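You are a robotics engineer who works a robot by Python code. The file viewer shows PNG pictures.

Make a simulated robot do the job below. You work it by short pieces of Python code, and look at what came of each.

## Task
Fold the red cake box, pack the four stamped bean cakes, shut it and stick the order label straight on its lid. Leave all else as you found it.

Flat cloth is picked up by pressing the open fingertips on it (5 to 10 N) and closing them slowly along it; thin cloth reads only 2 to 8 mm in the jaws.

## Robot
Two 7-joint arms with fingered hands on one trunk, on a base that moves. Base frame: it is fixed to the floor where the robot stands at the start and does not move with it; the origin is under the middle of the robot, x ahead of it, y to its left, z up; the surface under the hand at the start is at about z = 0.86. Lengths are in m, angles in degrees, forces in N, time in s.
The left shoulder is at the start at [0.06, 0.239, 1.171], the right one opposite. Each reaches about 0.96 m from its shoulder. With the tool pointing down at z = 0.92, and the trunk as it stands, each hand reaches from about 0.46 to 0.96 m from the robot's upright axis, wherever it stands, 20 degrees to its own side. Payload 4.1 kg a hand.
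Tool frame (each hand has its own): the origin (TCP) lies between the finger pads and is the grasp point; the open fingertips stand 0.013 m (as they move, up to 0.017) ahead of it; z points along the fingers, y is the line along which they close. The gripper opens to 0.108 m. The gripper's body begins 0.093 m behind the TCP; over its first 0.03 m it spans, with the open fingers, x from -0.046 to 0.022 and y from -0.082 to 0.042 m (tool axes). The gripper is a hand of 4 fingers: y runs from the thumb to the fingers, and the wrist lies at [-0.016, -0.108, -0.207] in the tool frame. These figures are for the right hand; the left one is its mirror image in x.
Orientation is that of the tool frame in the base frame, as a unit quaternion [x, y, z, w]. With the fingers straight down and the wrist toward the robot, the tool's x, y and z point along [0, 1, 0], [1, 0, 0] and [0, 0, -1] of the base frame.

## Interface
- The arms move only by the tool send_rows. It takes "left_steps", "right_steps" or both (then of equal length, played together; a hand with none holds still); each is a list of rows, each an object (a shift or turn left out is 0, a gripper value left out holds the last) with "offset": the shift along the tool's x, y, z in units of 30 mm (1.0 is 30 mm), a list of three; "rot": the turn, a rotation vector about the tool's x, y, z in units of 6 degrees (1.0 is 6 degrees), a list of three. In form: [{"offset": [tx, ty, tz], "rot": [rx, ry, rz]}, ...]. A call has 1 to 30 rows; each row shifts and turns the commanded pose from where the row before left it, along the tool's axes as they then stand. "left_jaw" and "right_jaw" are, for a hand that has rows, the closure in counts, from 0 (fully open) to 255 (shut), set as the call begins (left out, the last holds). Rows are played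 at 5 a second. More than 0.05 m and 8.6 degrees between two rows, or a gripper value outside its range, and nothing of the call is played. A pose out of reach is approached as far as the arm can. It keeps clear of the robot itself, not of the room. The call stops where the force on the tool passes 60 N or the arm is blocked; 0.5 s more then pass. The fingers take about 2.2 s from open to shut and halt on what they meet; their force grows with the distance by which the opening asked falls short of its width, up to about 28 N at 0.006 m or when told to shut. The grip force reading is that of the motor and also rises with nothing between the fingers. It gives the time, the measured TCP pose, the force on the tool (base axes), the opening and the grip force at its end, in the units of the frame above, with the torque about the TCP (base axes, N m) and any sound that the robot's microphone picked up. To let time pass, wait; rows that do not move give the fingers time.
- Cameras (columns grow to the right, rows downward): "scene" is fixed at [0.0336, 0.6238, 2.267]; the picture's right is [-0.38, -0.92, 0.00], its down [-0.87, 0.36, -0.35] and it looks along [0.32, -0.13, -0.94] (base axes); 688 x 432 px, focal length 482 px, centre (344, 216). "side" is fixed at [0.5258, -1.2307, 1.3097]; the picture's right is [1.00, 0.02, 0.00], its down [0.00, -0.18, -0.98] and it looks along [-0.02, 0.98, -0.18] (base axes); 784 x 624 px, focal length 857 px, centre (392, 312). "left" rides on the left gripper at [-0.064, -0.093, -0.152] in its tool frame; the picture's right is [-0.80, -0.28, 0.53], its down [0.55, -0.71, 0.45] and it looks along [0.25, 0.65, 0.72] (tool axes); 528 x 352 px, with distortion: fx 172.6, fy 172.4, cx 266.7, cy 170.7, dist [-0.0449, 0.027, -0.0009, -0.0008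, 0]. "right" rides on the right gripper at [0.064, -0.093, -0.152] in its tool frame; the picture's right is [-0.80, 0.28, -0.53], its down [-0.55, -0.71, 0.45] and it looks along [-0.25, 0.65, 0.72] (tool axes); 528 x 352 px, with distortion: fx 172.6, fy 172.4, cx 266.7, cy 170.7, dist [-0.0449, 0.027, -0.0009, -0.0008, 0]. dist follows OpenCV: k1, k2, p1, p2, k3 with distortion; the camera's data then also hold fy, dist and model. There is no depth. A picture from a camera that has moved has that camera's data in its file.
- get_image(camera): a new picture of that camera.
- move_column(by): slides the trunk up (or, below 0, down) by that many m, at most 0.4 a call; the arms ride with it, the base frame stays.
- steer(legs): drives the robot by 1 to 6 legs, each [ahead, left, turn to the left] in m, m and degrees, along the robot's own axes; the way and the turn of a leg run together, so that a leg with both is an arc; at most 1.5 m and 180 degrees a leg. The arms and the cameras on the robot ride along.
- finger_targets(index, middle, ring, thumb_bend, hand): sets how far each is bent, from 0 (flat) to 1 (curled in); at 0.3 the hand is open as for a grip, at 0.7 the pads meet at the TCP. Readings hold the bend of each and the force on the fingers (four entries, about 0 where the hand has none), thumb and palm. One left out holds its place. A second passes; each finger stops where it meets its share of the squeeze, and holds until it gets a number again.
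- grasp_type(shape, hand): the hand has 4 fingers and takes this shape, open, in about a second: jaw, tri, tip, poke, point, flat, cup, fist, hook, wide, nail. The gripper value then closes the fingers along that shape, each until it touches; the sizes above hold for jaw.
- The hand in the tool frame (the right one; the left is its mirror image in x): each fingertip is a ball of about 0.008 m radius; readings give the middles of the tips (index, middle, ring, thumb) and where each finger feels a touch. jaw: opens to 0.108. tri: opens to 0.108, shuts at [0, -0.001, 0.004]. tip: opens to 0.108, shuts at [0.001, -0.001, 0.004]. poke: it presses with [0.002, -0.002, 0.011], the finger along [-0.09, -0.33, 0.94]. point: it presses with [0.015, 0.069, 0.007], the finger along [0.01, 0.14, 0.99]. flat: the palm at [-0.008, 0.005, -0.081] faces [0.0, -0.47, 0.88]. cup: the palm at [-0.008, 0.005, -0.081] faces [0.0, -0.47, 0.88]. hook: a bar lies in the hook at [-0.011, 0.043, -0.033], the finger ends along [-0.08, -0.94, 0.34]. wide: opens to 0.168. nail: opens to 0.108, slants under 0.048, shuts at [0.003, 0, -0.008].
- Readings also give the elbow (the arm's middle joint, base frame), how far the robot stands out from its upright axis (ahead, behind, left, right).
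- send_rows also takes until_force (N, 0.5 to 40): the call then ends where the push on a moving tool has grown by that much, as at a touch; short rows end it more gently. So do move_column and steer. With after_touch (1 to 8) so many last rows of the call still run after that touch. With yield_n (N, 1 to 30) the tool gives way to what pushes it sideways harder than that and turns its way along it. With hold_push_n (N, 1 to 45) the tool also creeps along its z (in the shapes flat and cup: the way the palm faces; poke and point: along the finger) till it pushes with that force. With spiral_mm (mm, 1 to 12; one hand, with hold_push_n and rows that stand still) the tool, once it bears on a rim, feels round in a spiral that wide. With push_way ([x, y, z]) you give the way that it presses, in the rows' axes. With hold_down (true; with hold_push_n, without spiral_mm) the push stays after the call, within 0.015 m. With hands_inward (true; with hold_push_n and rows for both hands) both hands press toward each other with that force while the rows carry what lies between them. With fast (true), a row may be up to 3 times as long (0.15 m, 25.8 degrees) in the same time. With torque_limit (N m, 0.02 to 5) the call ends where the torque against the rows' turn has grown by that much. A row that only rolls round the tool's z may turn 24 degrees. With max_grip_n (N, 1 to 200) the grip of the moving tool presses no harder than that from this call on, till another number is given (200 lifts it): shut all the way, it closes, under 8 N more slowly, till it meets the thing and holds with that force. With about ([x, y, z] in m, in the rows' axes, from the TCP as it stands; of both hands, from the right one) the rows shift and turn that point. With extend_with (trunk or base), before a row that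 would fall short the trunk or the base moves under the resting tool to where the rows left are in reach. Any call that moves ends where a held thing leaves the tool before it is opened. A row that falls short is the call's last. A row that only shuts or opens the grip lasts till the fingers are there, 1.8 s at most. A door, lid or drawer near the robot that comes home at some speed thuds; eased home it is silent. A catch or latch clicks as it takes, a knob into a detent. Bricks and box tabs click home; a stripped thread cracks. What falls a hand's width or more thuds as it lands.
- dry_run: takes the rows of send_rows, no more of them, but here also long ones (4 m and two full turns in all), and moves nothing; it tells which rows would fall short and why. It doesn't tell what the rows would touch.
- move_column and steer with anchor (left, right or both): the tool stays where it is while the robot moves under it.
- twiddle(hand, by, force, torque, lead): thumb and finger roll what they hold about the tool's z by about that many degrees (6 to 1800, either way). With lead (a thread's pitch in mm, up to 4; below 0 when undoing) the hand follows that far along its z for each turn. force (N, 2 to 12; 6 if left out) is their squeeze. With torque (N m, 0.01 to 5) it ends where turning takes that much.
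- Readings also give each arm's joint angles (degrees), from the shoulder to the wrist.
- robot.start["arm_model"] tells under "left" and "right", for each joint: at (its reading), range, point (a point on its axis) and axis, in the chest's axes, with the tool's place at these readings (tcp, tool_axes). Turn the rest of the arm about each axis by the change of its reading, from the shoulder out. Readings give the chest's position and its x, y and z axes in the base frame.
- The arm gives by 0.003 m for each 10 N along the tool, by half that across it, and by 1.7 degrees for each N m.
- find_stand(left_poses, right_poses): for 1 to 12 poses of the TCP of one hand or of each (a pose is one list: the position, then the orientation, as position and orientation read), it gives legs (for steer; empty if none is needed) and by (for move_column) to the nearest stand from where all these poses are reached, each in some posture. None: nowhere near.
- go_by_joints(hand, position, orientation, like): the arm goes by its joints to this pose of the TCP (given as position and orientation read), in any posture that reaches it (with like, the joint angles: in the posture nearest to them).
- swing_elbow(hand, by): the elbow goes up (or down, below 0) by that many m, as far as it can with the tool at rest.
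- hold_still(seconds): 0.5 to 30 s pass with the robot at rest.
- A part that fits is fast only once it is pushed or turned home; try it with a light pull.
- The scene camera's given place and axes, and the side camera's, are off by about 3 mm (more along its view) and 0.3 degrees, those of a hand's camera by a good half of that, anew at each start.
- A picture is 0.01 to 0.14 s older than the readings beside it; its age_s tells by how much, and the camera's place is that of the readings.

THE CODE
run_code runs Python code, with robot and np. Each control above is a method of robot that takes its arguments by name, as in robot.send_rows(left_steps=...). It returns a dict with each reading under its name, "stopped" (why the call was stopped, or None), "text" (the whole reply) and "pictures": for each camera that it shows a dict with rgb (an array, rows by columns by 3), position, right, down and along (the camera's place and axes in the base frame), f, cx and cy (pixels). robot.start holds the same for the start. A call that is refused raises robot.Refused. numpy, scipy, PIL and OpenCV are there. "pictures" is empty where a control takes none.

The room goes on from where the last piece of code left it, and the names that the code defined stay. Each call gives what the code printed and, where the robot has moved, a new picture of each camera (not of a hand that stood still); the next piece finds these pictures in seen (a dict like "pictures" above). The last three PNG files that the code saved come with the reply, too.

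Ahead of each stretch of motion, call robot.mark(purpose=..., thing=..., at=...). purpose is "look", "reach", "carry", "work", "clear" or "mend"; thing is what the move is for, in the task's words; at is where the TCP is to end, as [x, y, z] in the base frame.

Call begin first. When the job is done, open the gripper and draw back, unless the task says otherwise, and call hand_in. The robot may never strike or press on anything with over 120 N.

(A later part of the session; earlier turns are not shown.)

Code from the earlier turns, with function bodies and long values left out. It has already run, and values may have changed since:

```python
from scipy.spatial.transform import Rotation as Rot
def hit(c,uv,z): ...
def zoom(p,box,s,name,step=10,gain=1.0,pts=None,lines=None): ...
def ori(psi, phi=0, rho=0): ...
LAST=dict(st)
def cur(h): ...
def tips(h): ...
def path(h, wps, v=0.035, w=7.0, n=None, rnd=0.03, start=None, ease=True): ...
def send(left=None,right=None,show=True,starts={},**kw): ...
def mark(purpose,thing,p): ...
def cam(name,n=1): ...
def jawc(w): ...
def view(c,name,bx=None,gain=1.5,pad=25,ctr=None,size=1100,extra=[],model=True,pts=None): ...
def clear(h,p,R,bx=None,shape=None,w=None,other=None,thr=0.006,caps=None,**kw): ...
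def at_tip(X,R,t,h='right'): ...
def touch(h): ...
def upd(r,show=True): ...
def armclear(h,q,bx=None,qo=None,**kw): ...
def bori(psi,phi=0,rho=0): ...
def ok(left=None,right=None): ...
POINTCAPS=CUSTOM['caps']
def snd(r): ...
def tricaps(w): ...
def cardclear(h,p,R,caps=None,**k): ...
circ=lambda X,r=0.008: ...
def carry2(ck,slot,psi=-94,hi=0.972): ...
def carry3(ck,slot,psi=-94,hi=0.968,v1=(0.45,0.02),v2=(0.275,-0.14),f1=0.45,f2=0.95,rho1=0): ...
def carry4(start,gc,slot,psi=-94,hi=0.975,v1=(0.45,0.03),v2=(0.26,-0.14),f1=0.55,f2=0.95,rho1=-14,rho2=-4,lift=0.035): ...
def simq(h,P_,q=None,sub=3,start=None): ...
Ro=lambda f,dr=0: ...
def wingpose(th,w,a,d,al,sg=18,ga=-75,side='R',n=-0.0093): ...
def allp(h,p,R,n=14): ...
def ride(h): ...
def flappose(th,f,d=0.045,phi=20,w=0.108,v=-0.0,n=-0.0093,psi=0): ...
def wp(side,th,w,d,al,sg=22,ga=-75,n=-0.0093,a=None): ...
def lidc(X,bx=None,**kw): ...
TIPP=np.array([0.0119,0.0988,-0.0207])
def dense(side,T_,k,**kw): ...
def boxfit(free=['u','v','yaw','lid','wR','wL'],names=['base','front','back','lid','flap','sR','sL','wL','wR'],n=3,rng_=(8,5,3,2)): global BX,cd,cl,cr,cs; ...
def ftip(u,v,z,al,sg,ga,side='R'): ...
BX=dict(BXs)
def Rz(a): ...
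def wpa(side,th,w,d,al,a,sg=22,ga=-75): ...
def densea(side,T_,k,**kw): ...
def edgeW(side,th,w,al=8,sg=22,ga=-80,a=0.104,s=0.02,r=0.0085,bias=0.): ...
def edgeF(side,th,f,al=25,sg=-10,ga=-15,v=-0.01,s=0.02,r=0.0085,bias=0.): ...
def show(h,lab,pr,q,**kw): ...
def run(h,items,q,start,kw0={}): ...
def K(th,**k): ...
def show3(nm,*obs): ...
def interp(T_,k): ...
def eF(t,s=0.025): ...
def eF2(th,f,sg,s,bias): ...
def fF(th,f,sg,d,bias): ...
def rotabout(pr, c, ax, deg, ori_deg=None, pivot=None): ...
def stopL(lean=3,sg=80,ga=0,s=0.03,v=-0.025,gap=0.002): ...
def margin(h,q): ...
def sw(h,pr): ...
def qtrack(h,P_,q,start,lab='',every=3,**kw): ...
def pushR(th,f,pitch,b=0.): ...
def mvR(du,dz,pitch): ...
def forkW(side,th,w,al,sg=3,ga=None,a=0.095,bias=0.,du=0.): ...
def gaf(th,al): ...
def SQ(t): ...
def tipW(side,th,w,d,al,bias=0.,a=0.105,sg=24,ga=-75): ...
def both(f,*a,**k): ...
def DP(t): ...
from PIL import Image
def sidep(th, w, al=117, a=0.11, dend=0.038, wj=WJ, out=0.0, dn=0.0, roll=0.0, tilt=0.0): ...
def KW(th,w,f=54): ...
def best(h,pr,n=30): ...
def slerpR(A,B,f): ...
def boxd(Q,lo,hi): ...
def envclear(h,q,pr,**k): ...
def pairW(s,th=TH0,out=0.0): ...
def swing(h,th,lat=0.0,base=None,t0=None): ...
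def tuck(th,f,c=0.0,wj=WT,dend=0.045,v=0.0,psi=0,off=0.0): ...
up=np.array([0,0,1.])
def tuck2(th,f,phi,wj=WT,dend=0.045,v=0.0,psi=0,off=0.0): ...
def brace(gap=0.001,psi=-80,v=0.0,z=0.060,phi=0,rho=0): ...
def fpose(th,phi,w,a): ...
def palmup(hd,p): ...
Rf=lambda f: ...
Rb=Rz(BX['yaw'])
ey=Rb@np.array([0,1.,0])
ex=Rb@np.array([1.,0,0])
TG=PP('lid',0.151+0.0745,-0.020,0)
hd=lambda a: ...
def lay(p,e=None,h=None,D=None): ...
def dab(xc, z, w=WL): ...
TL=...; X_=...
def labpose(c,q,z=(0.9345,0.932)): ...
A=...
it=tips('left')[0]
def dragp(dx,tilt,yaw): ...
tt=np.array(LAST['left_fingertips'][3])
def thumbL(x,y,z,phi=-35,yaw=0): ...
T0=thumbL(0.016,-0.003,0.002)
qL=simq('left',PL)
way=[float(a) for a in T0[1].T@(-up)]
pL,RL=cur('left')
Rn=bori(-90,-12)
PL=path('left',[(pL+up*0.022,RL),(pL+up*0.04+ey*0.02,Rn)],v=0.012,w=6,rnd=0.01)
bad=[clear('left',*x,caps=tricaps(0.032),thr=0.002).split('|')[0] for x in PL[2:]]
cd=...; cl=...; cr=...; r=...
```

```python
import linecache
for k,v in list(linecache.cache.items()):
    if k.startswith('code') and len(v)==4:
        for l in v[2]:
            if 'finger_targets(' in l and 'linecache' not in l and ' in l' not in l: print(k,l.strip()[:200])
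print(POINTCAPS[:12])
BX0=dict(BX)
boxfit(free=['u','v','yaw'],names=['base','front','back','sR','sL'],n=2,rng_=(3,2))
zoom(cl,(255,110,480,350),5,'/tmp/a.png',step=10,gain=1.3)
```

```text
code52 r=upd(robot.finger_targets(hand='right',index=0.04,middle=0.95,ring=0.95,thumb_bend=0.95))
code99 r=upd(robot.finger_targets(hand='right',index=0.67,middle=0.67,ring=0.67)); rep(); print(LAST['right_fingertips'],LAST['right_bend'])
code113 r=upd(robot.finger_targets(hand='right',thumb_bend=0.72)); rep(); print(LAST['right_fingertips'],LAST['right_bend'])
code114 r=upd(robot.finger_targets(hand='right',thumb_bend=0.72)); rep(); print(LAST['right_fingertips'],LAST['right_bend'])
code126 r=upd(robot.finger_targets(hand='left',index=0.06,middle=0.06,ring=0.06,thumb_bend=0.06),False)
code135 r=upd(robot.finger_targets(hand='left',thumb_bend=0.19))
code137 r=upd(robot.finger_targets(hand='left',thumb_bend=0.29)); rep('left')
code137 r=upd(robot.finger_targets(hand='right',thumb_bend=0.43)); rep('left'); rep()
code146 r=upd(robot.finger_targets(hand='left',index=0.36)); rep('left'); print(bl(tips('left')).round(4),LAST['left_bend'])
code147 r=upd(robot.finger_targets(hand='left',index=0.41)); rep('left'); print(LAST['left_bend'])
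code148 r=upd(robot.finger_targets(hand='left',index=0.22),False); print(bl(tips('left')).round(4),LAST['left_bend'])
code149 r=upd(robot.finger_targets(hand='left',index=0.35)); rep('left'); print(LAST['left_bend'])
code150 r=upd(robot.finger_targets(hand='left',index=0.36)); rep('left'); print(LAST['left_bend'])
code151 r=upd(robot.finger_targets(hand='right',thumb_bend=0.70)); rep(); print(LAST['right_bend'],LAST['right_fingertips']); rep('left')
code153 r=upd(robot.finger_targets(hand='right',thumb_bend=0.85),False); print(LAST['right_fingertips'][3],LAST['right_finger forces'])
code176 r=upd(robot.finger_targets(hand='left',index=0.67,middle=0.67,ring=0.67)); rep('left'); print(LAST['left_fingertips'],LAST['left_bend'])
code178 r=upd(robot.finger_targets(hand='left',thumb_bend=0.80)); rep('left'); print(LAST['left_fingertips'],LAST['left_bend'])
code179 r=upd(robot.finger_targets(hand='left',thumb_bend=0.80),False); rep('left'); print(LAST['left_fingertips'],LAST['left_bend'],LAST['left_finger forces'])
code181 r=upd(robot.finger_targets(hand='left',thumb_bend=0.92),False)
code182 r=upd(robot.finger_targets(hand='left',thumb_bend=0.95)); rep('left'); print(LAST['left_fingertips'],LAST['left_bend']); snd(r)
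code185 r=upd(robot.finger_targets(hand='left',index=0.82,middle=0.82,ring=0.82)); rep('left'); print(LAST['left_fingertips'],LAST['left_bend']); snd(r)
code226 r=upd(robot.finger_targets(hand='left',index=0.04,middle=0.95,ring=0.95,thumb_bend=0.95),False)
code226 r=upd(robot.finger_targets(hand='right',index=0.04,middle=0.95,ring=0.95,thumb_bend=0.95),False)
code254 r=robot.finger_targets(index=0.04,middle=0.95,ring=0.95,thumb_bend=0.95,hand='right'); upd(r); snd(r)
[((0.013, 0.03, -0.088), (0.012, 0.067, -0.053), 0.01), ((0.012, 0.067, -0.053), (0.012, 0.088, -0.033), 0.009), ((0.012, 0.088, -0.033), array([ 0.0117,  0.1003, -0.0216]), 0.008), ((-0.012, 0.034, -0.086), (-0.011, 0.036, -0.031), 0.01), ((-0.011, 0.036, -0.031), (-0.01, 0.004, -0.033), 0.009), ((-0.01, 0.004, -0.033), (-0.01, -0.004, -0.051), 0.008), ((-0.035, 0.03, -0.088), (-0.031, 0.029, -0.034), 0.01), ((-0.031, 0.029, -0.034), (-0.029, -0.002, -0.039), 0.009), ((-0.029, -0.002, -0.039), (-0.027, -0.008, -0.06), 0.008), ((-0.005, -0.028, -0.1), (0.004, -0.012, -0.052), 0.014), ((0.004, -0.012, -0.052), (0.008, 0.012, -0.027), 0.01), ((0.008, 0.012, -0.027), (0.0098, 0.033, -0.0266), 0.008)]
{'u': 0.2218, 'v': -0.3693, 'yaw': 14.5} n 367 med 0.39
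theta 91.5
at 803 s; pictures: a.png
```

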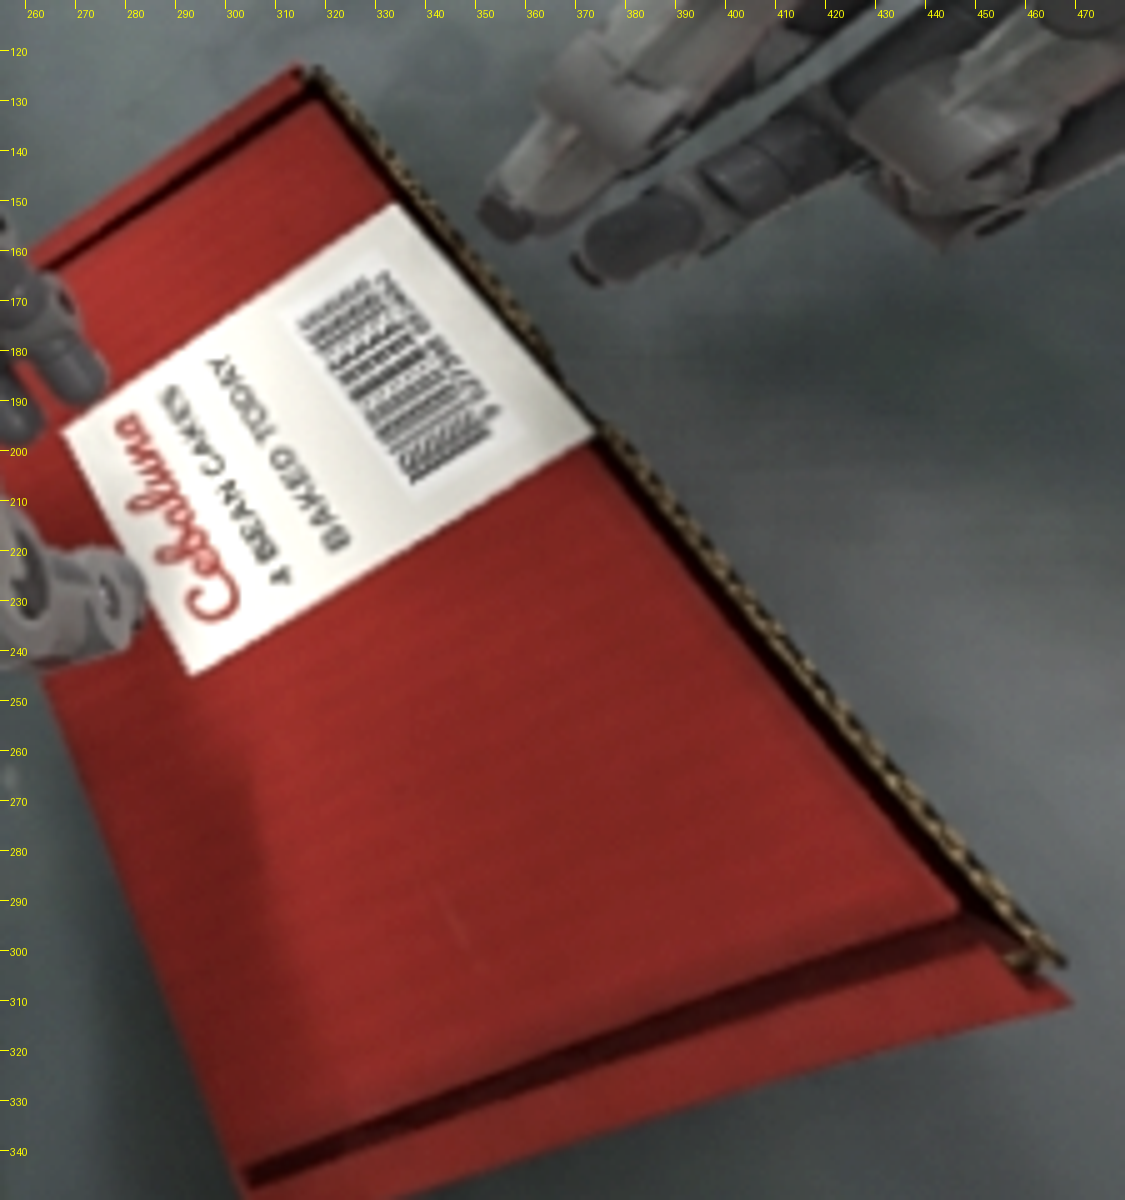

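```python
ZF,ZBk=0.9315,0.935
def measure(c,lab,lid):
    # lab: farL, nearL, nearR, farR ; lid: FR, FL, BL
    Ld=[hit(c,p,z) for p,z in zip(lid,(ZF,ZF,ZBk))]; a=np.radians(hd(Ld[1]-Ld[0])-90); e=np.array([[np.cos(a),np.sin(a),0],[-np.sin(a),np.cos(a),0]]); o=(Ld[0]+Ld[1])/2
    P=[hit(c,p,z) for p,z in zip(lab,(0.9342,ZF,ZF,0.9342))]
    print('lid heading %.1f width %.4f depth %.4f'%(np.degrees(a),np.linalg.norm(Ld[1]-Ld[0]),e[0]@(Ld[2]-o)),'label corners from the front edge middle',[(e@(x-o)).round(4).tolist() for x in P],'skew %.1f %.1f'%(hd(P[0]-P[1])-np.degrees(a),hd(P[3]-P[2])-np.degrees(a)))
    return P,o
LP,FO=measure(cl,[(293.3,245.3),(374.5,196.5),(334.3,150.3),(267,196)],[(318.3,129.8),(447.3,291.5),(305,343)])
Rb=Rz(BX['yaw']); ey=Rb@np.array([0,1.,0]); ex=Rb@np.array([1.,0,0])
FM=(LP[0]+LP[3])/2
def padL(s,z,lat=0.0,phi=-6,yaw=0):   # s: from the label's far edge toward the front
    X=FM-ex*s+ey*lat+up*(0.008+z-s*0.024); return at_tip(X,bori(-90+yaw,phi),TIPP,'left')
P0=padL(0.02,0.002); pL,RL=cur('left')
PL=path('left',[(P0[0]+up*0.025+(pL-P0[0])*np.array([0.25,0.25,0]),P0[1]),P0],v=0.025,w=6,rnd=0.02); qL=simq('left',PL)
bad=[clear('left',*x,caps=POINTCAPS,thr=0.008) for x in PL]
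for b,q in zip(bad,qL): print(q[0].round(0),b,armclear('left',q[0]))
good=all(set(t.split('-')[0].strip() for t in b.split('|')[0].split(',') if t.strip())<={'i3'} for b in bad); print(good)
if good and ok(PL):
    mark('mend','the order label',P0[0]); r=upd(robot.finger_targets(hand='left',index=0.04,middle=0.95,ring=0.95,thumb_bend=0.95),False)
    r=send(PL); print(LAST['left_fingertips'],((tips('left')[0]-FM)@Rb).round(4))
    if r['stopped'] is None and np.linalg.norm(LAST['left_wrist_force'])<4:
        r=upd(robot.send_rows(left_steps=[{}]*3,hold_push_n=2)); print(LAST['left_fingertips'],LAST.get('left_touch'),((tips('left')[0]-FM)@Rb).round(4))
    cr=cam('right',1); cd=cam('side',1); view(cr,'/tmp/a.png',ctr=X_,model=False,extra=[TL],gain=1.2,pad=40,size=900); view(cd,'/tmp/b.png',ctr=X_,model=False,extra=[TL],gain=1.2,size=900)
```

```text
lid heading 14.0 width 0.2154 depth 0.1474 label corners from the front edge middle [[0.112, 0.0162], [-0.0033, 0.0107], [0.0003, -0.066], [0.1163, -0.0612]] skew 2.7 2.4
[ 67.  23. -61.  84.  78. -72. -19.] | other t2-t3 87 arm: table 275 box 230(lid) other 119 wall 360
[ 64.  26. -60.  86.  78. -70. -21.] | other t3-t3 87 arm: table 264 box 217(lid) other 124 wall 337
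[ 62.  29. -59.  88.  78. -68. -23.] | other i1-t3 88 arm: table 255 box 204(lid) other 133 wall 316
[ 59.  31. -58.  90.  79. -66. -25.] | other i1-t3 86 arm: table 246 box 191(tL) other 145 wall 298
[ 57.  33. -58.  89.  79. -65. -27.] | other i1-t3 90 arm: table 240 box 178(sL) other 156 wall 288
[ 56.  33. -58.  89.  79. -65. -29.] i3-lid 1, | other i1-t3 94 arm: table 236 box 172(tL) other 159 wall 284
True
t 805.6 stopped: None
  > left joints allow a turn about the tool's z of: [90.0, -120.0]
l p [ 0.2325 -0.2852  0.9344] ang [-75.7  -5.9  -0.2] F [ 0.1 -0.2  0.7] w 0.0498 ff [0.0, 0.1, 0.0, 0.0, 0.0, 0.0] q [ 57  34 -59  90  79 -64 -27] elb [-0.06  0.    1.17]
r p [ 0.1365 -0.414   0.9844] ang [-166.2  -63.    -0.5] F [0.3 1.1 0. ] w 0.0158 ff [0.1, 0.1, 0.0, 0.0, 0.1, 0.0] q [  87   39 -116  134   35  -72  -53] elb [ 0.12 -0.71  1.34]
[[-0.0122, 0.099, -0.0204], [0.0106, -0.0131, -0.0515], [0.0274, -0.0147, -0.0592], [-0.0116, 0.0348, -0.0278]] [-0.0227  0.0002  0.0104]
t 806.5 stopped: None
  > left joints allow a turn about the tool's z of: [90.0, -120.0]
l p [ 0.2315 -0.2843  0.9325] ang [-75.7  -5.9  -0.2] F [-0.4 -0.  -0.2] w 0.0498 ff [0.1, 0.1, 0.1, 0.0, 0.0, 0.1] q [ 56  34 -59  90  79 -64 -28] elb [-0.06 -0.    1.17]
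r p [ 0.1366 -0.4139  0.9844] ang [-166.2  -63.    -0.5] F [0.2 0.3 0. ] w 0.0158 ff [0.1, 0.0, 0.1, 0.1, 0.0, 0.0] q [  87   39 -116  134   35  -72  -53] elb [ 0.12 -0.71  1.34]
[[-0.0122, 0.099, -0.0204], [0.0106, -0.0131, -0.0515], [0.0274, -0.0147, -0.0592], [-0.0116, 0.0348, -0.0278]] None [-0.0234  0.0013  0.0085]
/tmp/a.png box (136, 149, 310, 321) scale 5.0
/tmp/b.png box (409, 303, 534, 391) scale 7.0
at 807 s; pictures: scene, left, side, a.png, b.png
```

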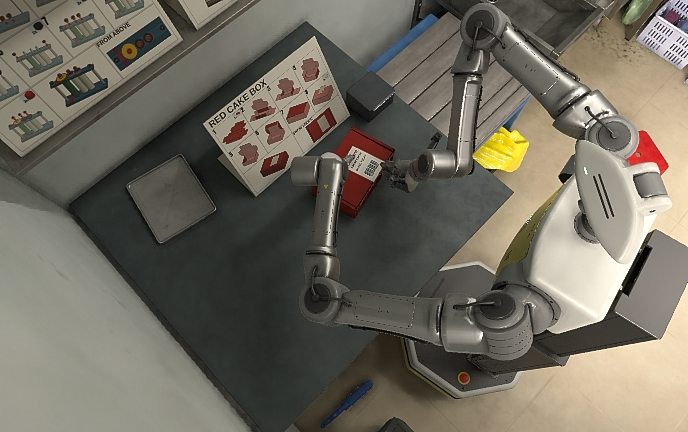

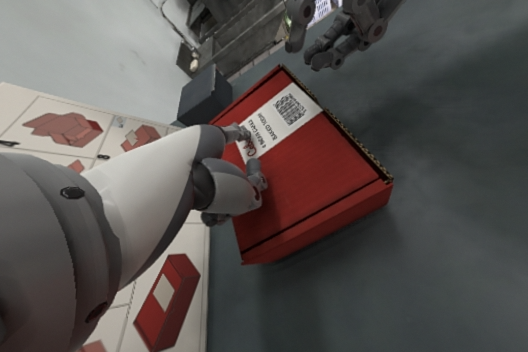

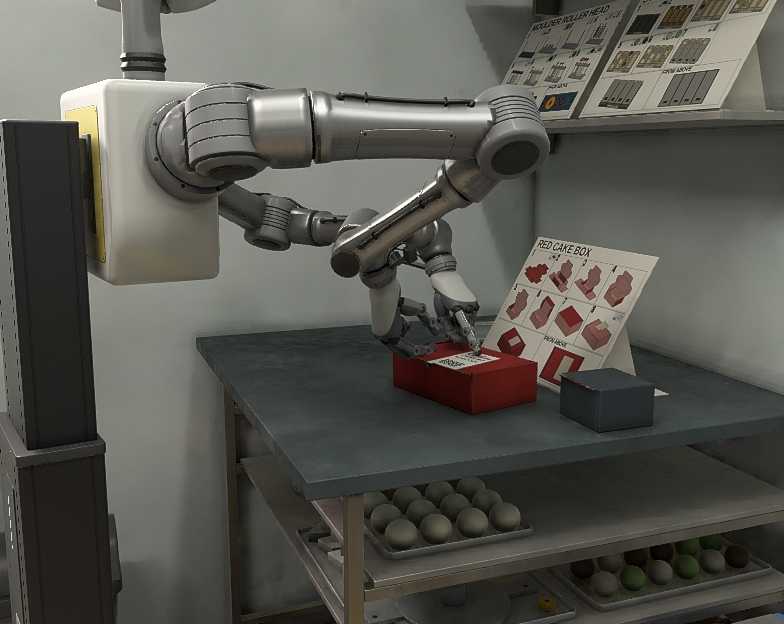

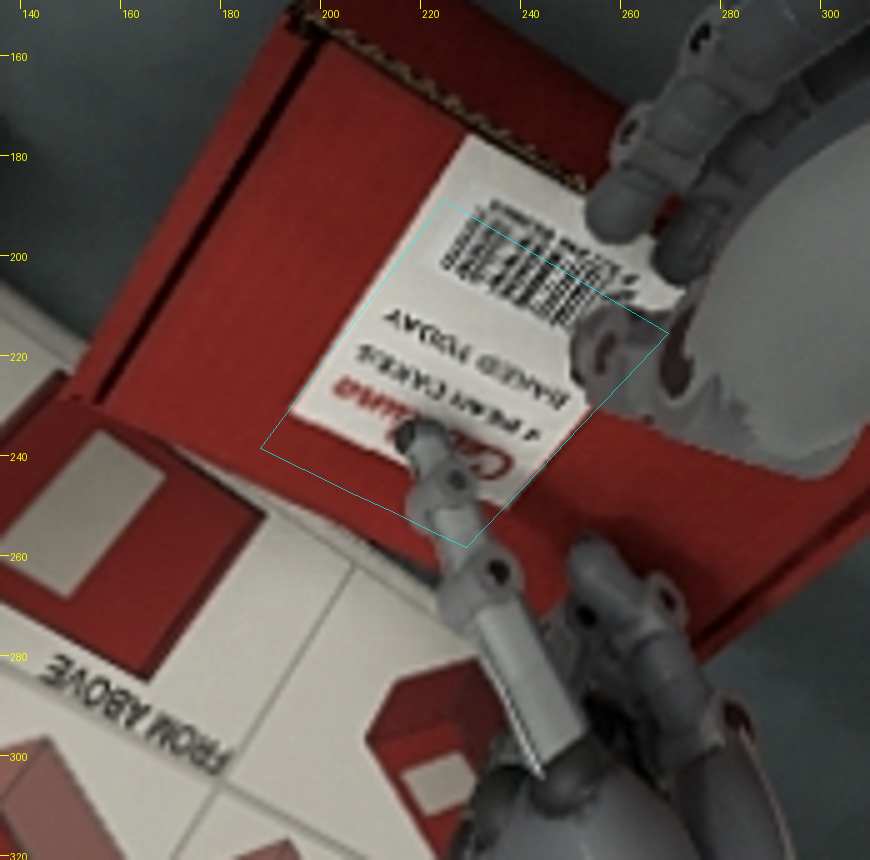

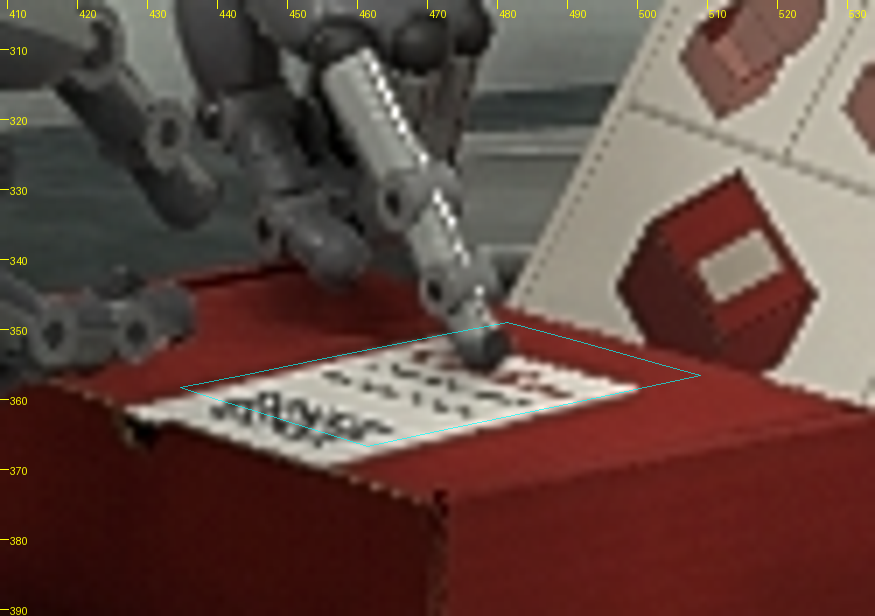

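```python
pL,RL=cur('left')
r=send([(pL-up*0.002,RL),(pL-up*0.0035,RL)]); f=LAST['left_finger forces'][0]; print(f,LAST.get('left_touch'),LAST['left_fingertips'][0],((tips('left')[0]-FM)@Rb).round(4))
if f<1.2:
    r=upd(robot.send_rows(left_steps=[{}]*4,hold_push_n=2)); f=LAST['left_finger forces'][0]; print(f,LAST.get('left_touch'),((tips('left')[0]-FM)@Rb).round(4))
if 0.6<f<5:
    pL,RL=cur('left'); it=tips('left')[0]
    PL=[dragp(0.003*k,0,-0.4*k) for k in range(1,7)]
    r=send(PL,hold_push_n=2); print(LAST['left_fingertips'][0],((tips('left')[0]-FM)@Rb).round(4))
cr=cam('right',2); cd=cam('side',2); view(cr,'/tmp/a.png',ctr=X_,model=False,extra=[TL],gain=1.2,pad=40,size=900); view(cd,'/tmp/b.png',ctr=X_,model=False,extra=[TL],gain=1.2,size=900)
```

```text
t 807.4 stopped: None
  > left joints allow a turn about the tool's z of: [90.0, -110.0]
l p [ 0.2325 -0.283   0.9289] ang [-75.6  -5.7  -0.2] F [-0.5  0.9  1.8] w 0.0504 ff [1.7, 0.0, 0.0, 0.0, 0.1, 0.1] q [ 56  34 -59  90  79 -64 -28] elb [-0.06  0.    1.16]
r p [ 0.1365 -0.4138  0.9844] ang [-166.2  -63.    -0.5] F [ 0.9 -0.  -0.7] w 0.0158 ff [0.0, 0.0, 0.0, 0.0, 0.0, 0.0] q [  87   39 -116  134   35  -72  -53] elb [ 0.12 -0.71  1.34]
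1.7 [[-0.0113, 0.0992, -0.016], None, None, None] [-0.0121, 0.1006, -0.0223] [-0.0218  0.0005  0.0069]
t 809.1 stopped: None
  > left joints allow a turn about the tool's z of: [60.0, -140.0]
l p [ 0.2539 -0.2799  0.928 ] ang [-77.9  -5.7  -0.3] F [ 0.3 -0.4 -0.1] w 0.0524 ff [0.0, 0.0, 0.0, 0.0, 0.0, 0.0] q [ 58  32 -58  83  82 -65 -35] elb [-0.05 -0.01  1.17]
r p [ 0.1366 -0.4139  0.9844] ang [-166.2  -63.    -0.5] F [ 0.  -0.2  1. ] w 0.0158 ff [0.1, 0.1, 0.0, 0.1, 0.1, 0.0] q [  87   39 -116  134   35  -72  -53] elb [ 0.12 -0.71  1.34]
[-0.0191, 0.1021, -0.0239] [-0.0114 -0.0026  0.0075]
/tmp/a.png box (136, 149, 310, 321) scale 5.0
/tmp/b.png box (409, 303, 534, 391) scale 7.0
at 809 s; pictures: scene, left, side, a.png, b.png
```

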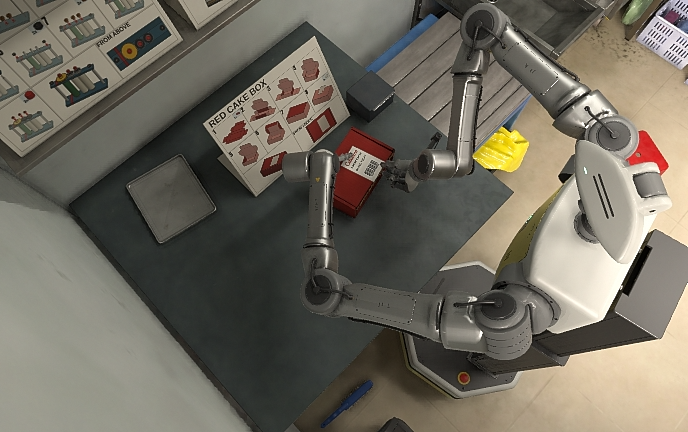

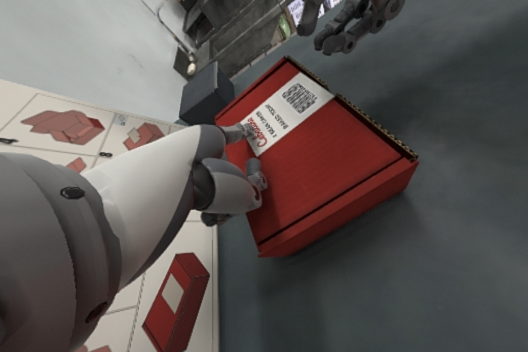

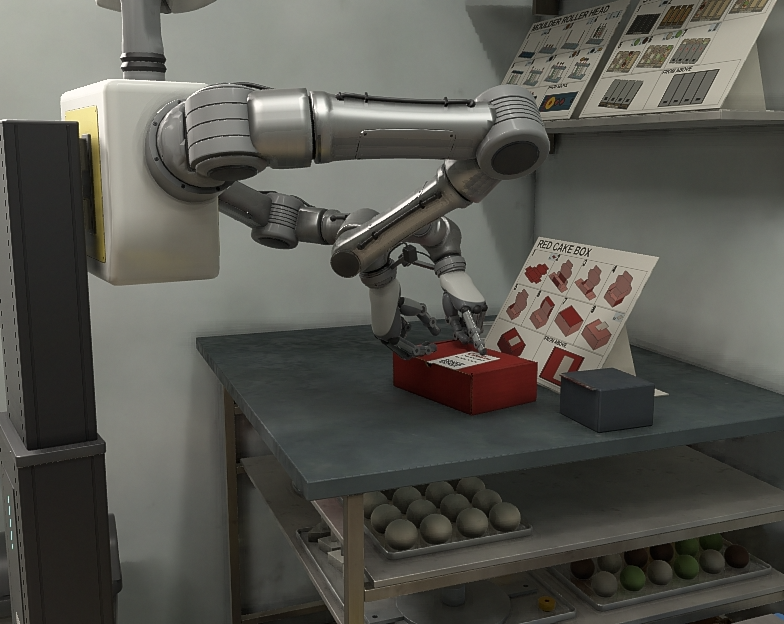

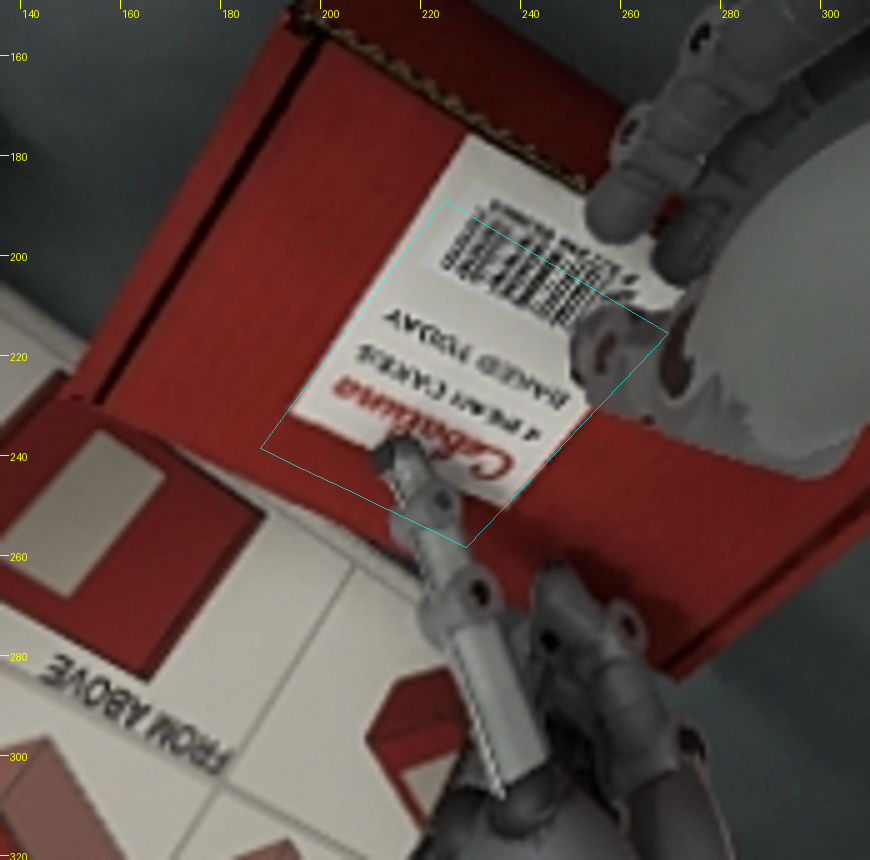

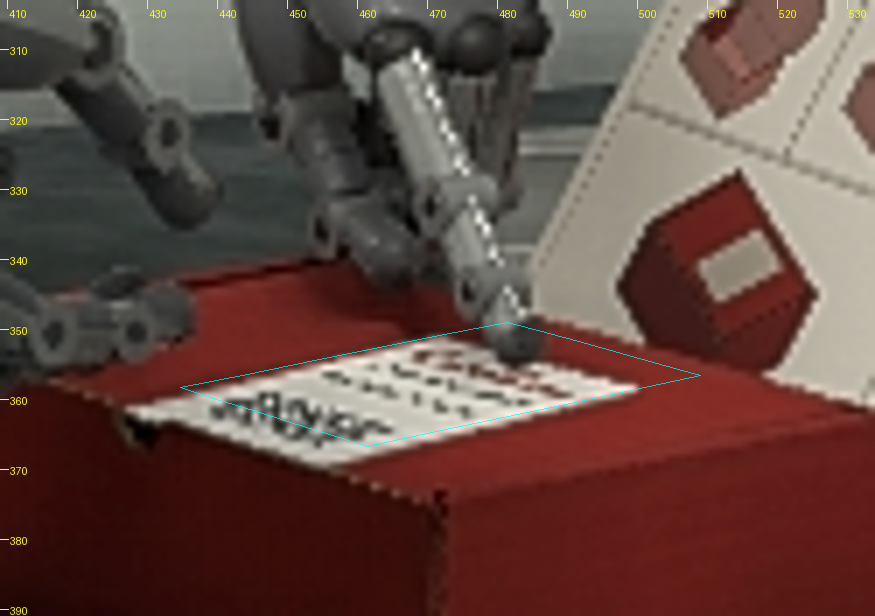

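```python
LD=(LP[0]+LP[3]-LP[1]-LP[2]); LD[2]=0; LD/=np.linalg.norm(LD); LH=hd(LD); LY=np.cross(up,LD); print(LH)
Rw=Rot.from_rotvec(-LY*np.radians(1.5)).as_matrix()@ori(LH-90,0.8)
def rub(s,z): return (FM-LD*s+up*(0.0138+z-s*0.024),Rw)
pL,RL=cur('left'); pR,RR=cur('right')
PL=path('left',[(pL+up*0.05-ey*0.01,RL),rub(0.018,0.03),rub(0.018,0.008)],n=10,rnd=0.025)
REST=(np.array([0.13,-0.66,1.07]),Rz(-8)@RR)
PR=path('right',[(pR+up*0.05-ey*0.05-ex*0.005,RR),REST],n=10,rnd=0.04)
qL=simq('left',PL); qR=simq('right',PR)
good=True
for i in range(10):
    a=clear('left',*PL[i],caps=POINTCAPS if i<3 else tricaps(0.034),thr=0.012,other=PR[i]); b=clear('right',*PR[i],caps=tricaps(0.108 if i>2 else 0.016),thr=0.015,other=PL[i])
    print(i,((PL[i][0]-FM)@Rb).round(3),a,'|| R',qR[i][0].round(0),'sw%.3f'%sw('right',PR[i]),b,armclear('right',qR[i][0],qo=qL[i][0]))
for s in (0.018,0.06,0.097):
    x=rub(s,0); print(s,simq('left',[x],q=qL[-1][0],start=PL[-1])[-1][0].round(0),clear('left',*x,caps=tricaps(0.034),thr=0.006,other=REST))
print(ok(PL,PR))
```

```text
16.53141890224041
0 [0.012 0.099 0.003] i3-lid 5, | other i1-t3 115 || R [  88.   41. -116.  136.   36.  -71.  -54.] sw0.376 | other t3-palm 124 arm: table 255 box 245(front) other 185 wall 739
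1 [0.012 0.095 0.021] | other i2-t3 123 || R [  90.   46. -116.  139.   36.  -70.  -55.] sw0.362 | other t3-palm 135 arm: table 275 box 265(front) other 197 wall 761
2 [0.01  0.088 0.035] | other i2-t3 132 || R [  91.   50. -117.  142.   36.  -70.  -57.] sw0.348 | other t3-palm 148 arm: table 290 box 281(front) other 209 wall 784
3 [0.007 0.076 0.043] | other palm-t3 161 || R [ 103.   51. -131.  144.   32.  -61.  -48.] sw0.334 | other t3-palm 144 arm: table 302 box 292(front) other 220 wall 808
4 [0.001 0.059 0.044] | other palm-t3 173 || R [ 114.   48. -147.  144.   23.  -51.  -36.] sw0.320 | other t3-palm 157 arm: table 310 box 298(front) other 226 wall 833
5 [-0.004  0.041  0.044] | other palm-t3 184 || R [ 112.   54. -147.  144.   23.  -50.  -42.] sw0.308 | other t3-palm 170 arm: table 309 box 296(sR) other 227 wall 857
6 [-0.01   0.023  0.043] | other palm-t3 195 || R [ 110.   60. -147.  144.   23.  -50.  -47.] sw0.298 | other t3-palm 182 arm: table 308 box 299(sR) other 233 wall 885
7 [-0.016  0.006  0.043] | other palm-t3 207 || R [ 109.   67. -147.  144.   23.  -49.  -53.] sw0.290 | other t3-palm 196 arm: table 307 box 305(sR) other 244 wall 915
8 [-0.018 -0.001  0.031] | other palm-t3 230 || R [ 107.   74. -147.  144.   23.  -48.  -59.] sw0.285 | other t3-palm 222 arm: table 307 box 317(sR) other 268 wall 943
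9 [-0.018 -0.001  0.021] i3-lid 8, m3-lid 8, t3-lid 10, | other palm-t3 246 || R [ 107.   78. -147.  144.   23.  -47.  -63.] sw0.283 | other t3-palm 240 arm: table 308 box 324(sR) other 285 wall 943
0.018 [ 58.  25. -59.  87.  74. -58. -21.] i3-lid 0, m3-lid 0, t3-lid 2, | other palm-t3 247
0.06 [ 55.  27. -61.  97.  68. -59. -14.] i3-lid 0, m3-lid 0, t3-lid 2, | other palm-r1 216
0.097 [ 53.  28. -62. 104.  63. -59.  -8.] i3-lid 0, m3-lid 0, t3-lid 2, i3-flap 2, | other palm-r1 190
DRY right hand would fall short: row 6, 7, 8, 9, 10 (row 6: joint 3, 4 at its end (1 is at the shoulder); short by 0.031 m and 1.0 degrees; another posture of the arm reaches the last pose; with extend_with the robot looks for a place from which the rows are in reach)
left fingertips at the last pose, as now bent (base frame): [[0.711, 0.256, 0.982], [0.662, 0.364, 1.009], [0.673, 0.376, 1.017], [0.676, 0.313, 0.985]]
right fingertips at the last pose, as now bent (base frame): [[0.656, 0.039, 1.056], [0.647, 0.056, 1.056], [0.598, 0.049, 1.105], [0.663, 0.053, 1.083]]
False
at 809 s; pictures: scene, side
```

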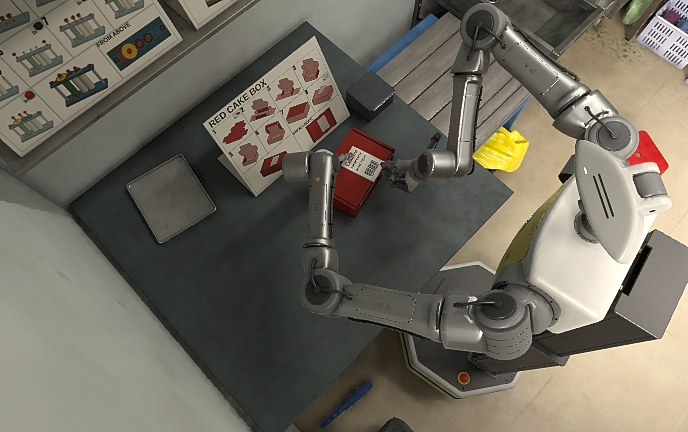

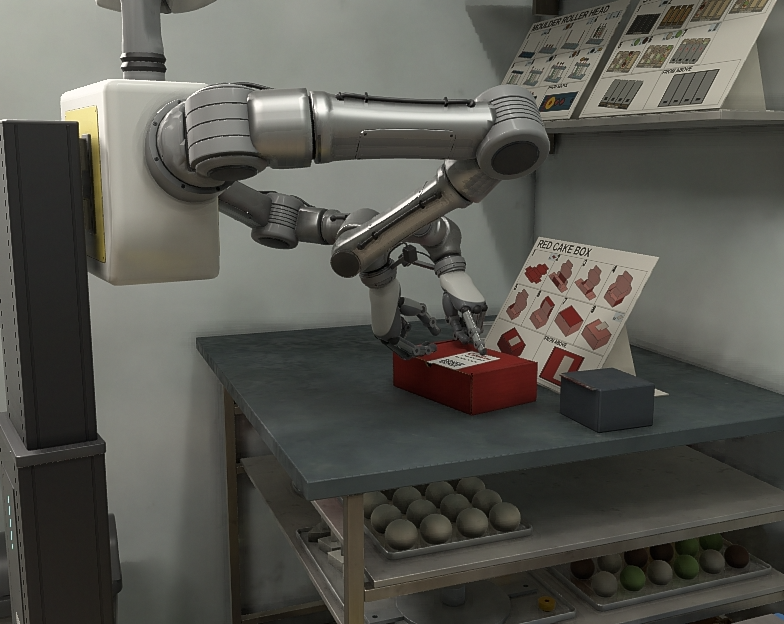

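```python
pL,RL=cur('left'); pR,RR=cur('right')
REST=(np.array([0.19,-0.64,1.04]),palmup(14,50))
PR=path('right',[(pR+up*0.04-ey*0.035+ex*0.008,palmup(14,37)),REST],n=10,rnd=0.04)
PL=path('left',[(pL+up*0.05-ey*0.01,RL),rub(0.018,0.03),rub(0.018,0.008)],n=10,rnd=0.025)
qL=simq('left',PL); qR=simq('right',PR)
for i in range(10):
    c_=tricaps(min(0.108,0.016+0.012*max(0,i-2)))
    print(i,'R',qR[i][0].round(0),'sw%.3f'%sw('right',PR[i]),clear('right',*PR[i],caps=c_,thr=0.025,other=PL[i]),envclear('right',qR[i][0],PR[i],caps=c_),armclear('right',qR[i][0],qo=qL[i][0]))
print(ok(PL,PR))
```

```text
0 R [  89.   41. -115.  135.   40.  -69.  -56.] sw0.386 | other t3-palm 120 disp arm 347 hand 189, table arm 262 hand 104 arm: table 262 box 244(front) other 174 wall 735
1 R [  94.   46. -114.  136.   50.  -63.  -63.] sw0.395 | other t3-palm 124 disp arm 346 hand 179, table arm 296 hand 128 arm: table 296 box 262(front) other 166 wall 748
2 R [  96.   50. -114.  136.   57.  -60.  -69.] sw0.399 | other t3-palm 133 disp arm 342 hand 168, table arm 315 hand 140 arm: table 315 box 273(front) other 167 wall 768
3 R [  97.   54. -115.  137.   59.  -58.  -73.] sw0.398 | other t3-palm 139 disp arm 335 hand 157, table arm 322 hand 140 arm: table 322 box 276(front) other 174 wall 794
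4 R [  98.   58. -116.  137.   62.  -56.  -79.] sw0.398 | other t3-palm 143 disp arm 329 hand 150, table arm 329 hand 139 arm: table 329 box 280(front) other 180 wall 821
5 R [  99.   62. -118.  137.   66.  -54.  -84.] sw0.401 | other t3-palm 146 disp arm 325 hand 147, table arm 336 hand 137 arm: table 336 box 283(sR) other 187 wall 847
6 R [ 100.   66. -119.  137.   70.  -53.  -91.] sw0.406 | other t3-palm 150 disp arm 322 hand 145, table arm 343 hand 136 arm: table 343 box 289(sR) other 197 wall 874
7 R [ 101.   69. -120.  136.   74.  -52.  -97.] sw0.413 | other t3-palm 156 disp arm 320 hand 144, table arm 349 hand 135 arm: table 349 box 297(sR) other 208 wall 901
8 R [ 102.   73. -121.  134.   79.  -52. -104.] sw0.422 | other t3-palm 174 disp arm 318 hand 143, table arm 356 hand 134 arm: table 356 box 307(sR) other 231 wall 927
9 R [ 103.   74. -122.  133.   81.  -52. -108.] sw0.427 | other t3-palm 187 disp arm 317 hand 144, table arm 359 hand 132 arm: table 359 box 313(sR) other 246 wall 936
True
at 809 s; pictures: scene, side
```

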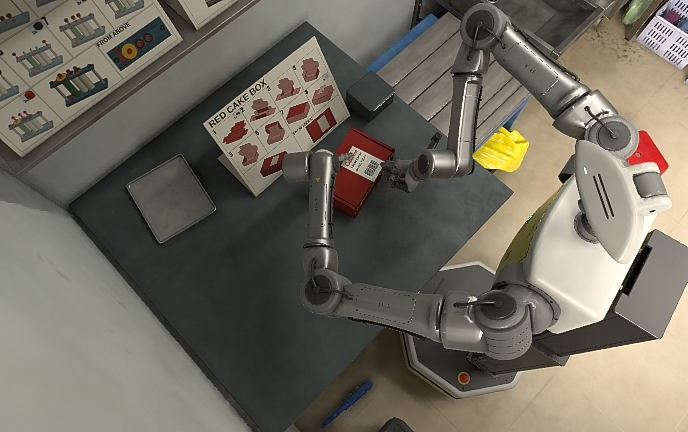

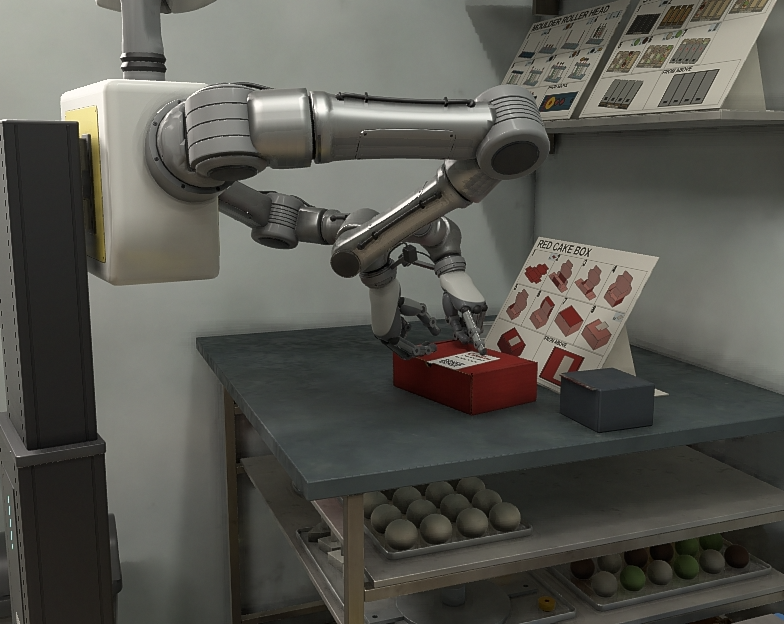

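```python
mark('reach','the order label',PL[-1][0])
r=send(PL[:3],PR[:3],show=False)
if r['stopped'] is None:
    r=send(PL[3:],PR[3:],starts={'left':PL[2],'right':PR[2]},left_jaw=jawc(0.034),right_jaw=0)
print(LAST['left_fingertips']); print(((tips('left')-FM)@np.c_[LD,LY,up]).round(4))
cl=cam('left',2); cd=cam('side',2); view(cl,'/tmp/a.png',ctr=X_,model=False,gain=1.2,pad=50,size=900); view(cd,'/tmp/b.png',ctr=X_,model=False,gain=1.2,size=900)
```

```text
t 812.6 stopped: None
  > left joints allow a turn about the tool's z of: [70.0, -140.0]
  > right joints allow a turn about the tool's z of: [80.0, -130.0]
l p [ 0.2513 -0.3843  0.9576] ang [-73.8   0.3   1.3] F [-0.1  0.1 -0.6] w 0.0342 ff [0.2, 0.0, 0.0, 0.0, 0.1, 0.1] q [ 58  25 -58  89  73 -60 -20] elb [-0.04 -0.05  1.16]
r p [ 0.1896 -0.6374  1.0406] ang [-165.8  -39.8    0.2] F [ 0.  -0.4 -0.3] w 0.1031 ff [0.1, 0.0, 0.0, 0.0, 0.0, 0.0] q [ 102   74 -121  134   81  -53 -108] elb [ 0.01 -0.89  1.47]
[[-0.009, 0.0257, 0.0041], [0.0106, 0.0238, 0.0054], [0.0271, -0.0079, -0.0587], [0.0023, -0.0255, 0.0032]]
[[-0.0259 -0.025   0.0192]
 [-0.0063 -0.0232  0.0184]
 [ 0.0089  0.0088  0.0827]
 [-0.0143  0.0261  0.0201]]
/tmp/a.png box (177, 86, 411, 311) scale 4.0
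/tmp/b.png box (409, 303, 534, 391) scale 7.0
at 813 s; pictures: scene, right, left, side, a.png, b.png
```

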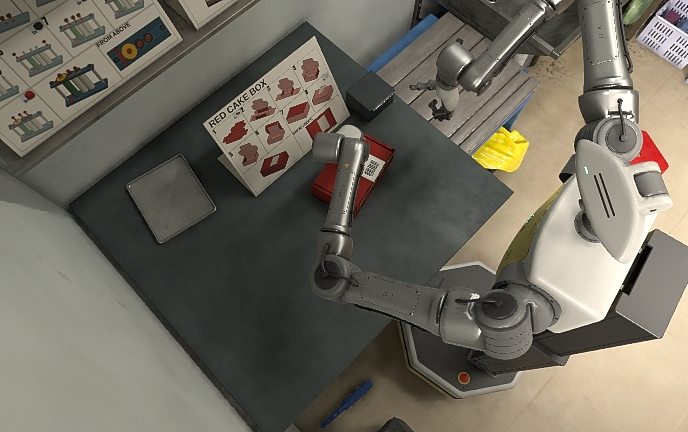

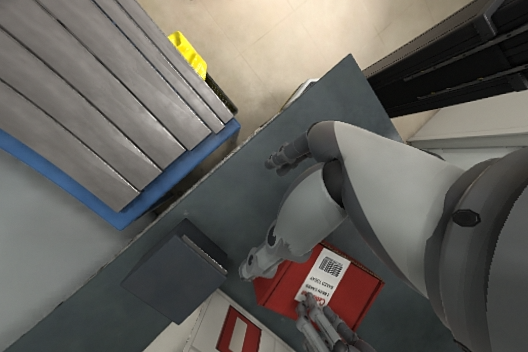

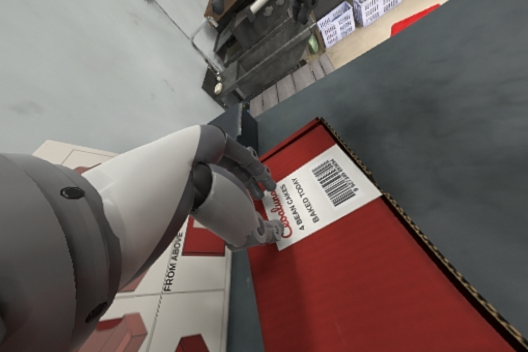

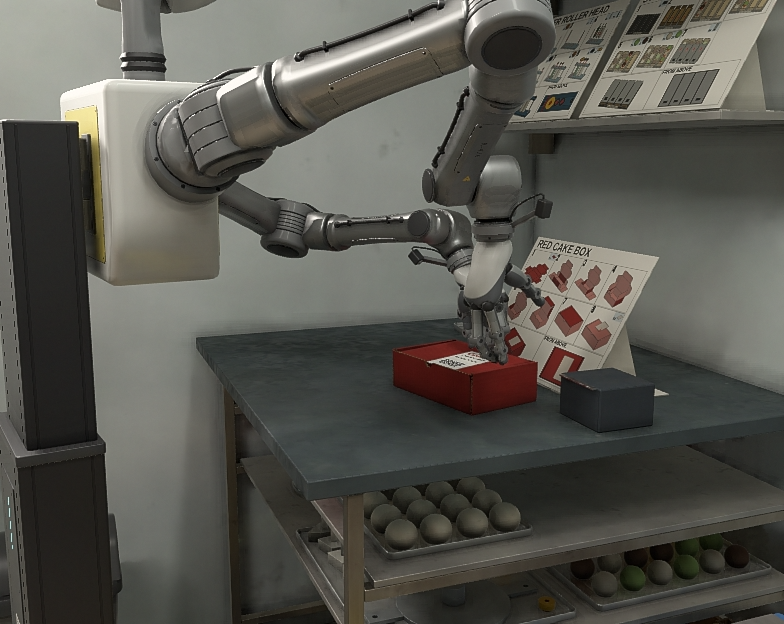

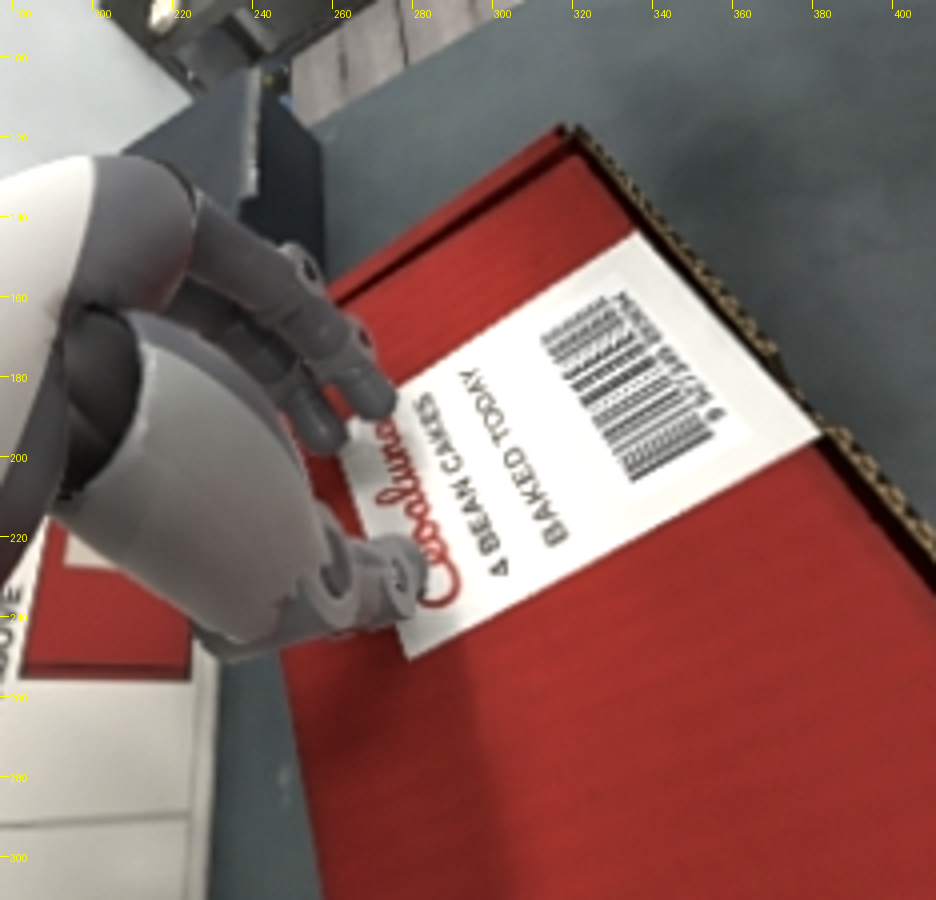

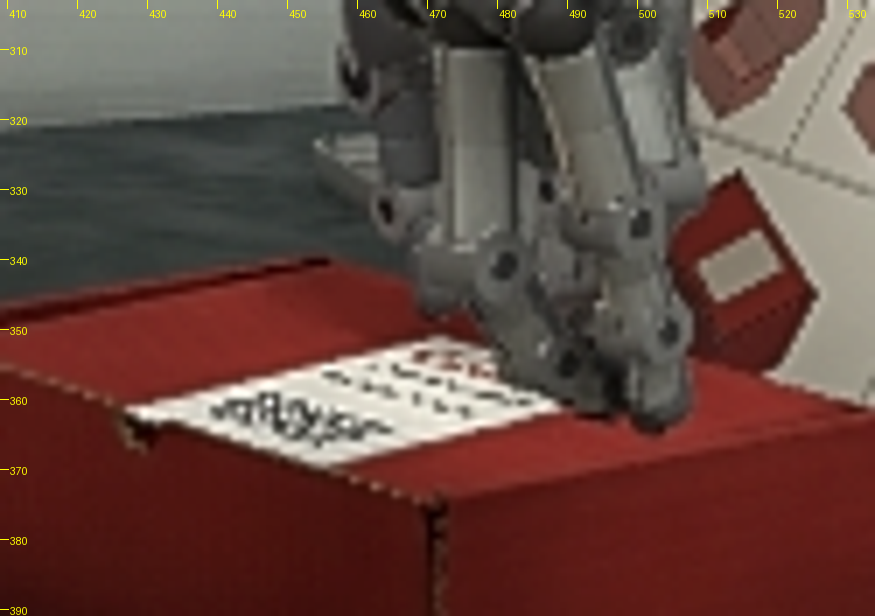

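```python
Rw=Rot.from_rotvec(-LY*np.radians(1.0)).as_matrix()@ori(LH-90,1.8)
pL,RL=cur('left'); P0=(pL-up*0.007,Rw)
cr0=cam('right',2)
mark('work','the order label',FM-LD*0.095+up*0.012); r=send(path('left',[P0],n=2,ease=False),show=False)
r=upd(robot.send_rows(left_steps=[{}]*5,hold_push_n=12)); print(((tips('left')-FM)@np.c_[LD,LY,up]).round(4)[[0,1,3]])
pL,RL=cur('left')
r=send([(pL-LD*0.003*k,RL) for k in (1,2)],hold_push_n=12); print(((tips('left')-FM)@np.c_[LD,LY,up]).round(4)[[0,1,3]]); snd(r)
cr=cam('right',2); cl=cam('left',2)
im=np.hstack([np.array(zoom(c,(280,235,395,330),5,None,step=10,gain=1.3)) for c in (cr0,cr)]); Image.fromarray(im).save('/tmp/a.png')
view(cl,'/tmp/b.png',ctr=X_,model=False,gain=1.2,pad=50,size=900)
```

```text
t 814.6 stopped: None
  > left joints allow a turn about the tool's z of: [70.0, -140.0]
l p [ 0.2508 -0.3865  0.9479] ang [-73.2   1.3   1.4] F [-1.5  0.9 13.6] w 0.0337 ff [0.0, 0.0, 0.1, 0.0, 13.0, 0.1] q [ 58  25 -58  88  73 -59 -21] elb [-0.04 -0.05  1.15]
r p [ 0.1888 -0.6384  1.0406] ang [-165.9  -39.9    0.3] F [-0.   0.4  0. ] w 0.1031 ff [0.0, 0.0, 0.0, 0.1, 0.1, 0.0] q [ 102   74 -121  134   81  -53 -108] elb [ 0.01 -0.89  1.47]
[[-0.0267 -0.0271  0.01  ]
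 [-0.0071 -0.0252  0.0091]
 [-0.0156  0.0241  0.01  ]]
t 815.5 stopped: None
  > left joints allow a turn about the tool's z of: [80.0, -140.0]
l p [ 0.2487 -0.3859  0.9479] ang [-73.5   1.3   1.6] F [ 3.   0.8 12. ] w 0.0345 ff [0.0, 0.0, 0.0, 0.0, 10.4, 0.0] q [ 57  25 -58  89  72 -59 -20] elb [-0.04 -0.06  1.15]
r p [ 0.1891 -0.6383  1.0407] ang [-165.9  -39.9    0.3] F [ 0.5 -0.4 -0.4] w 0.1031 ff [0.0, 0.0, 0.1, 0.1, 0.0, 0.0] q [ 102   74 -121  134   81  -53 -108] elb [ 0.01 -0.89  1.47]
[[-0.0287 -0.0259  0.0099]
 [-0.009  -0.024   0.0091]
 [-0.0173  0.0253  0.01  ]]
[] None None
/tmp/b.png box (170, 84, 409, 313) scale 4.0
at 816 s; pictures: scene, left, side, a.png, b.png
```

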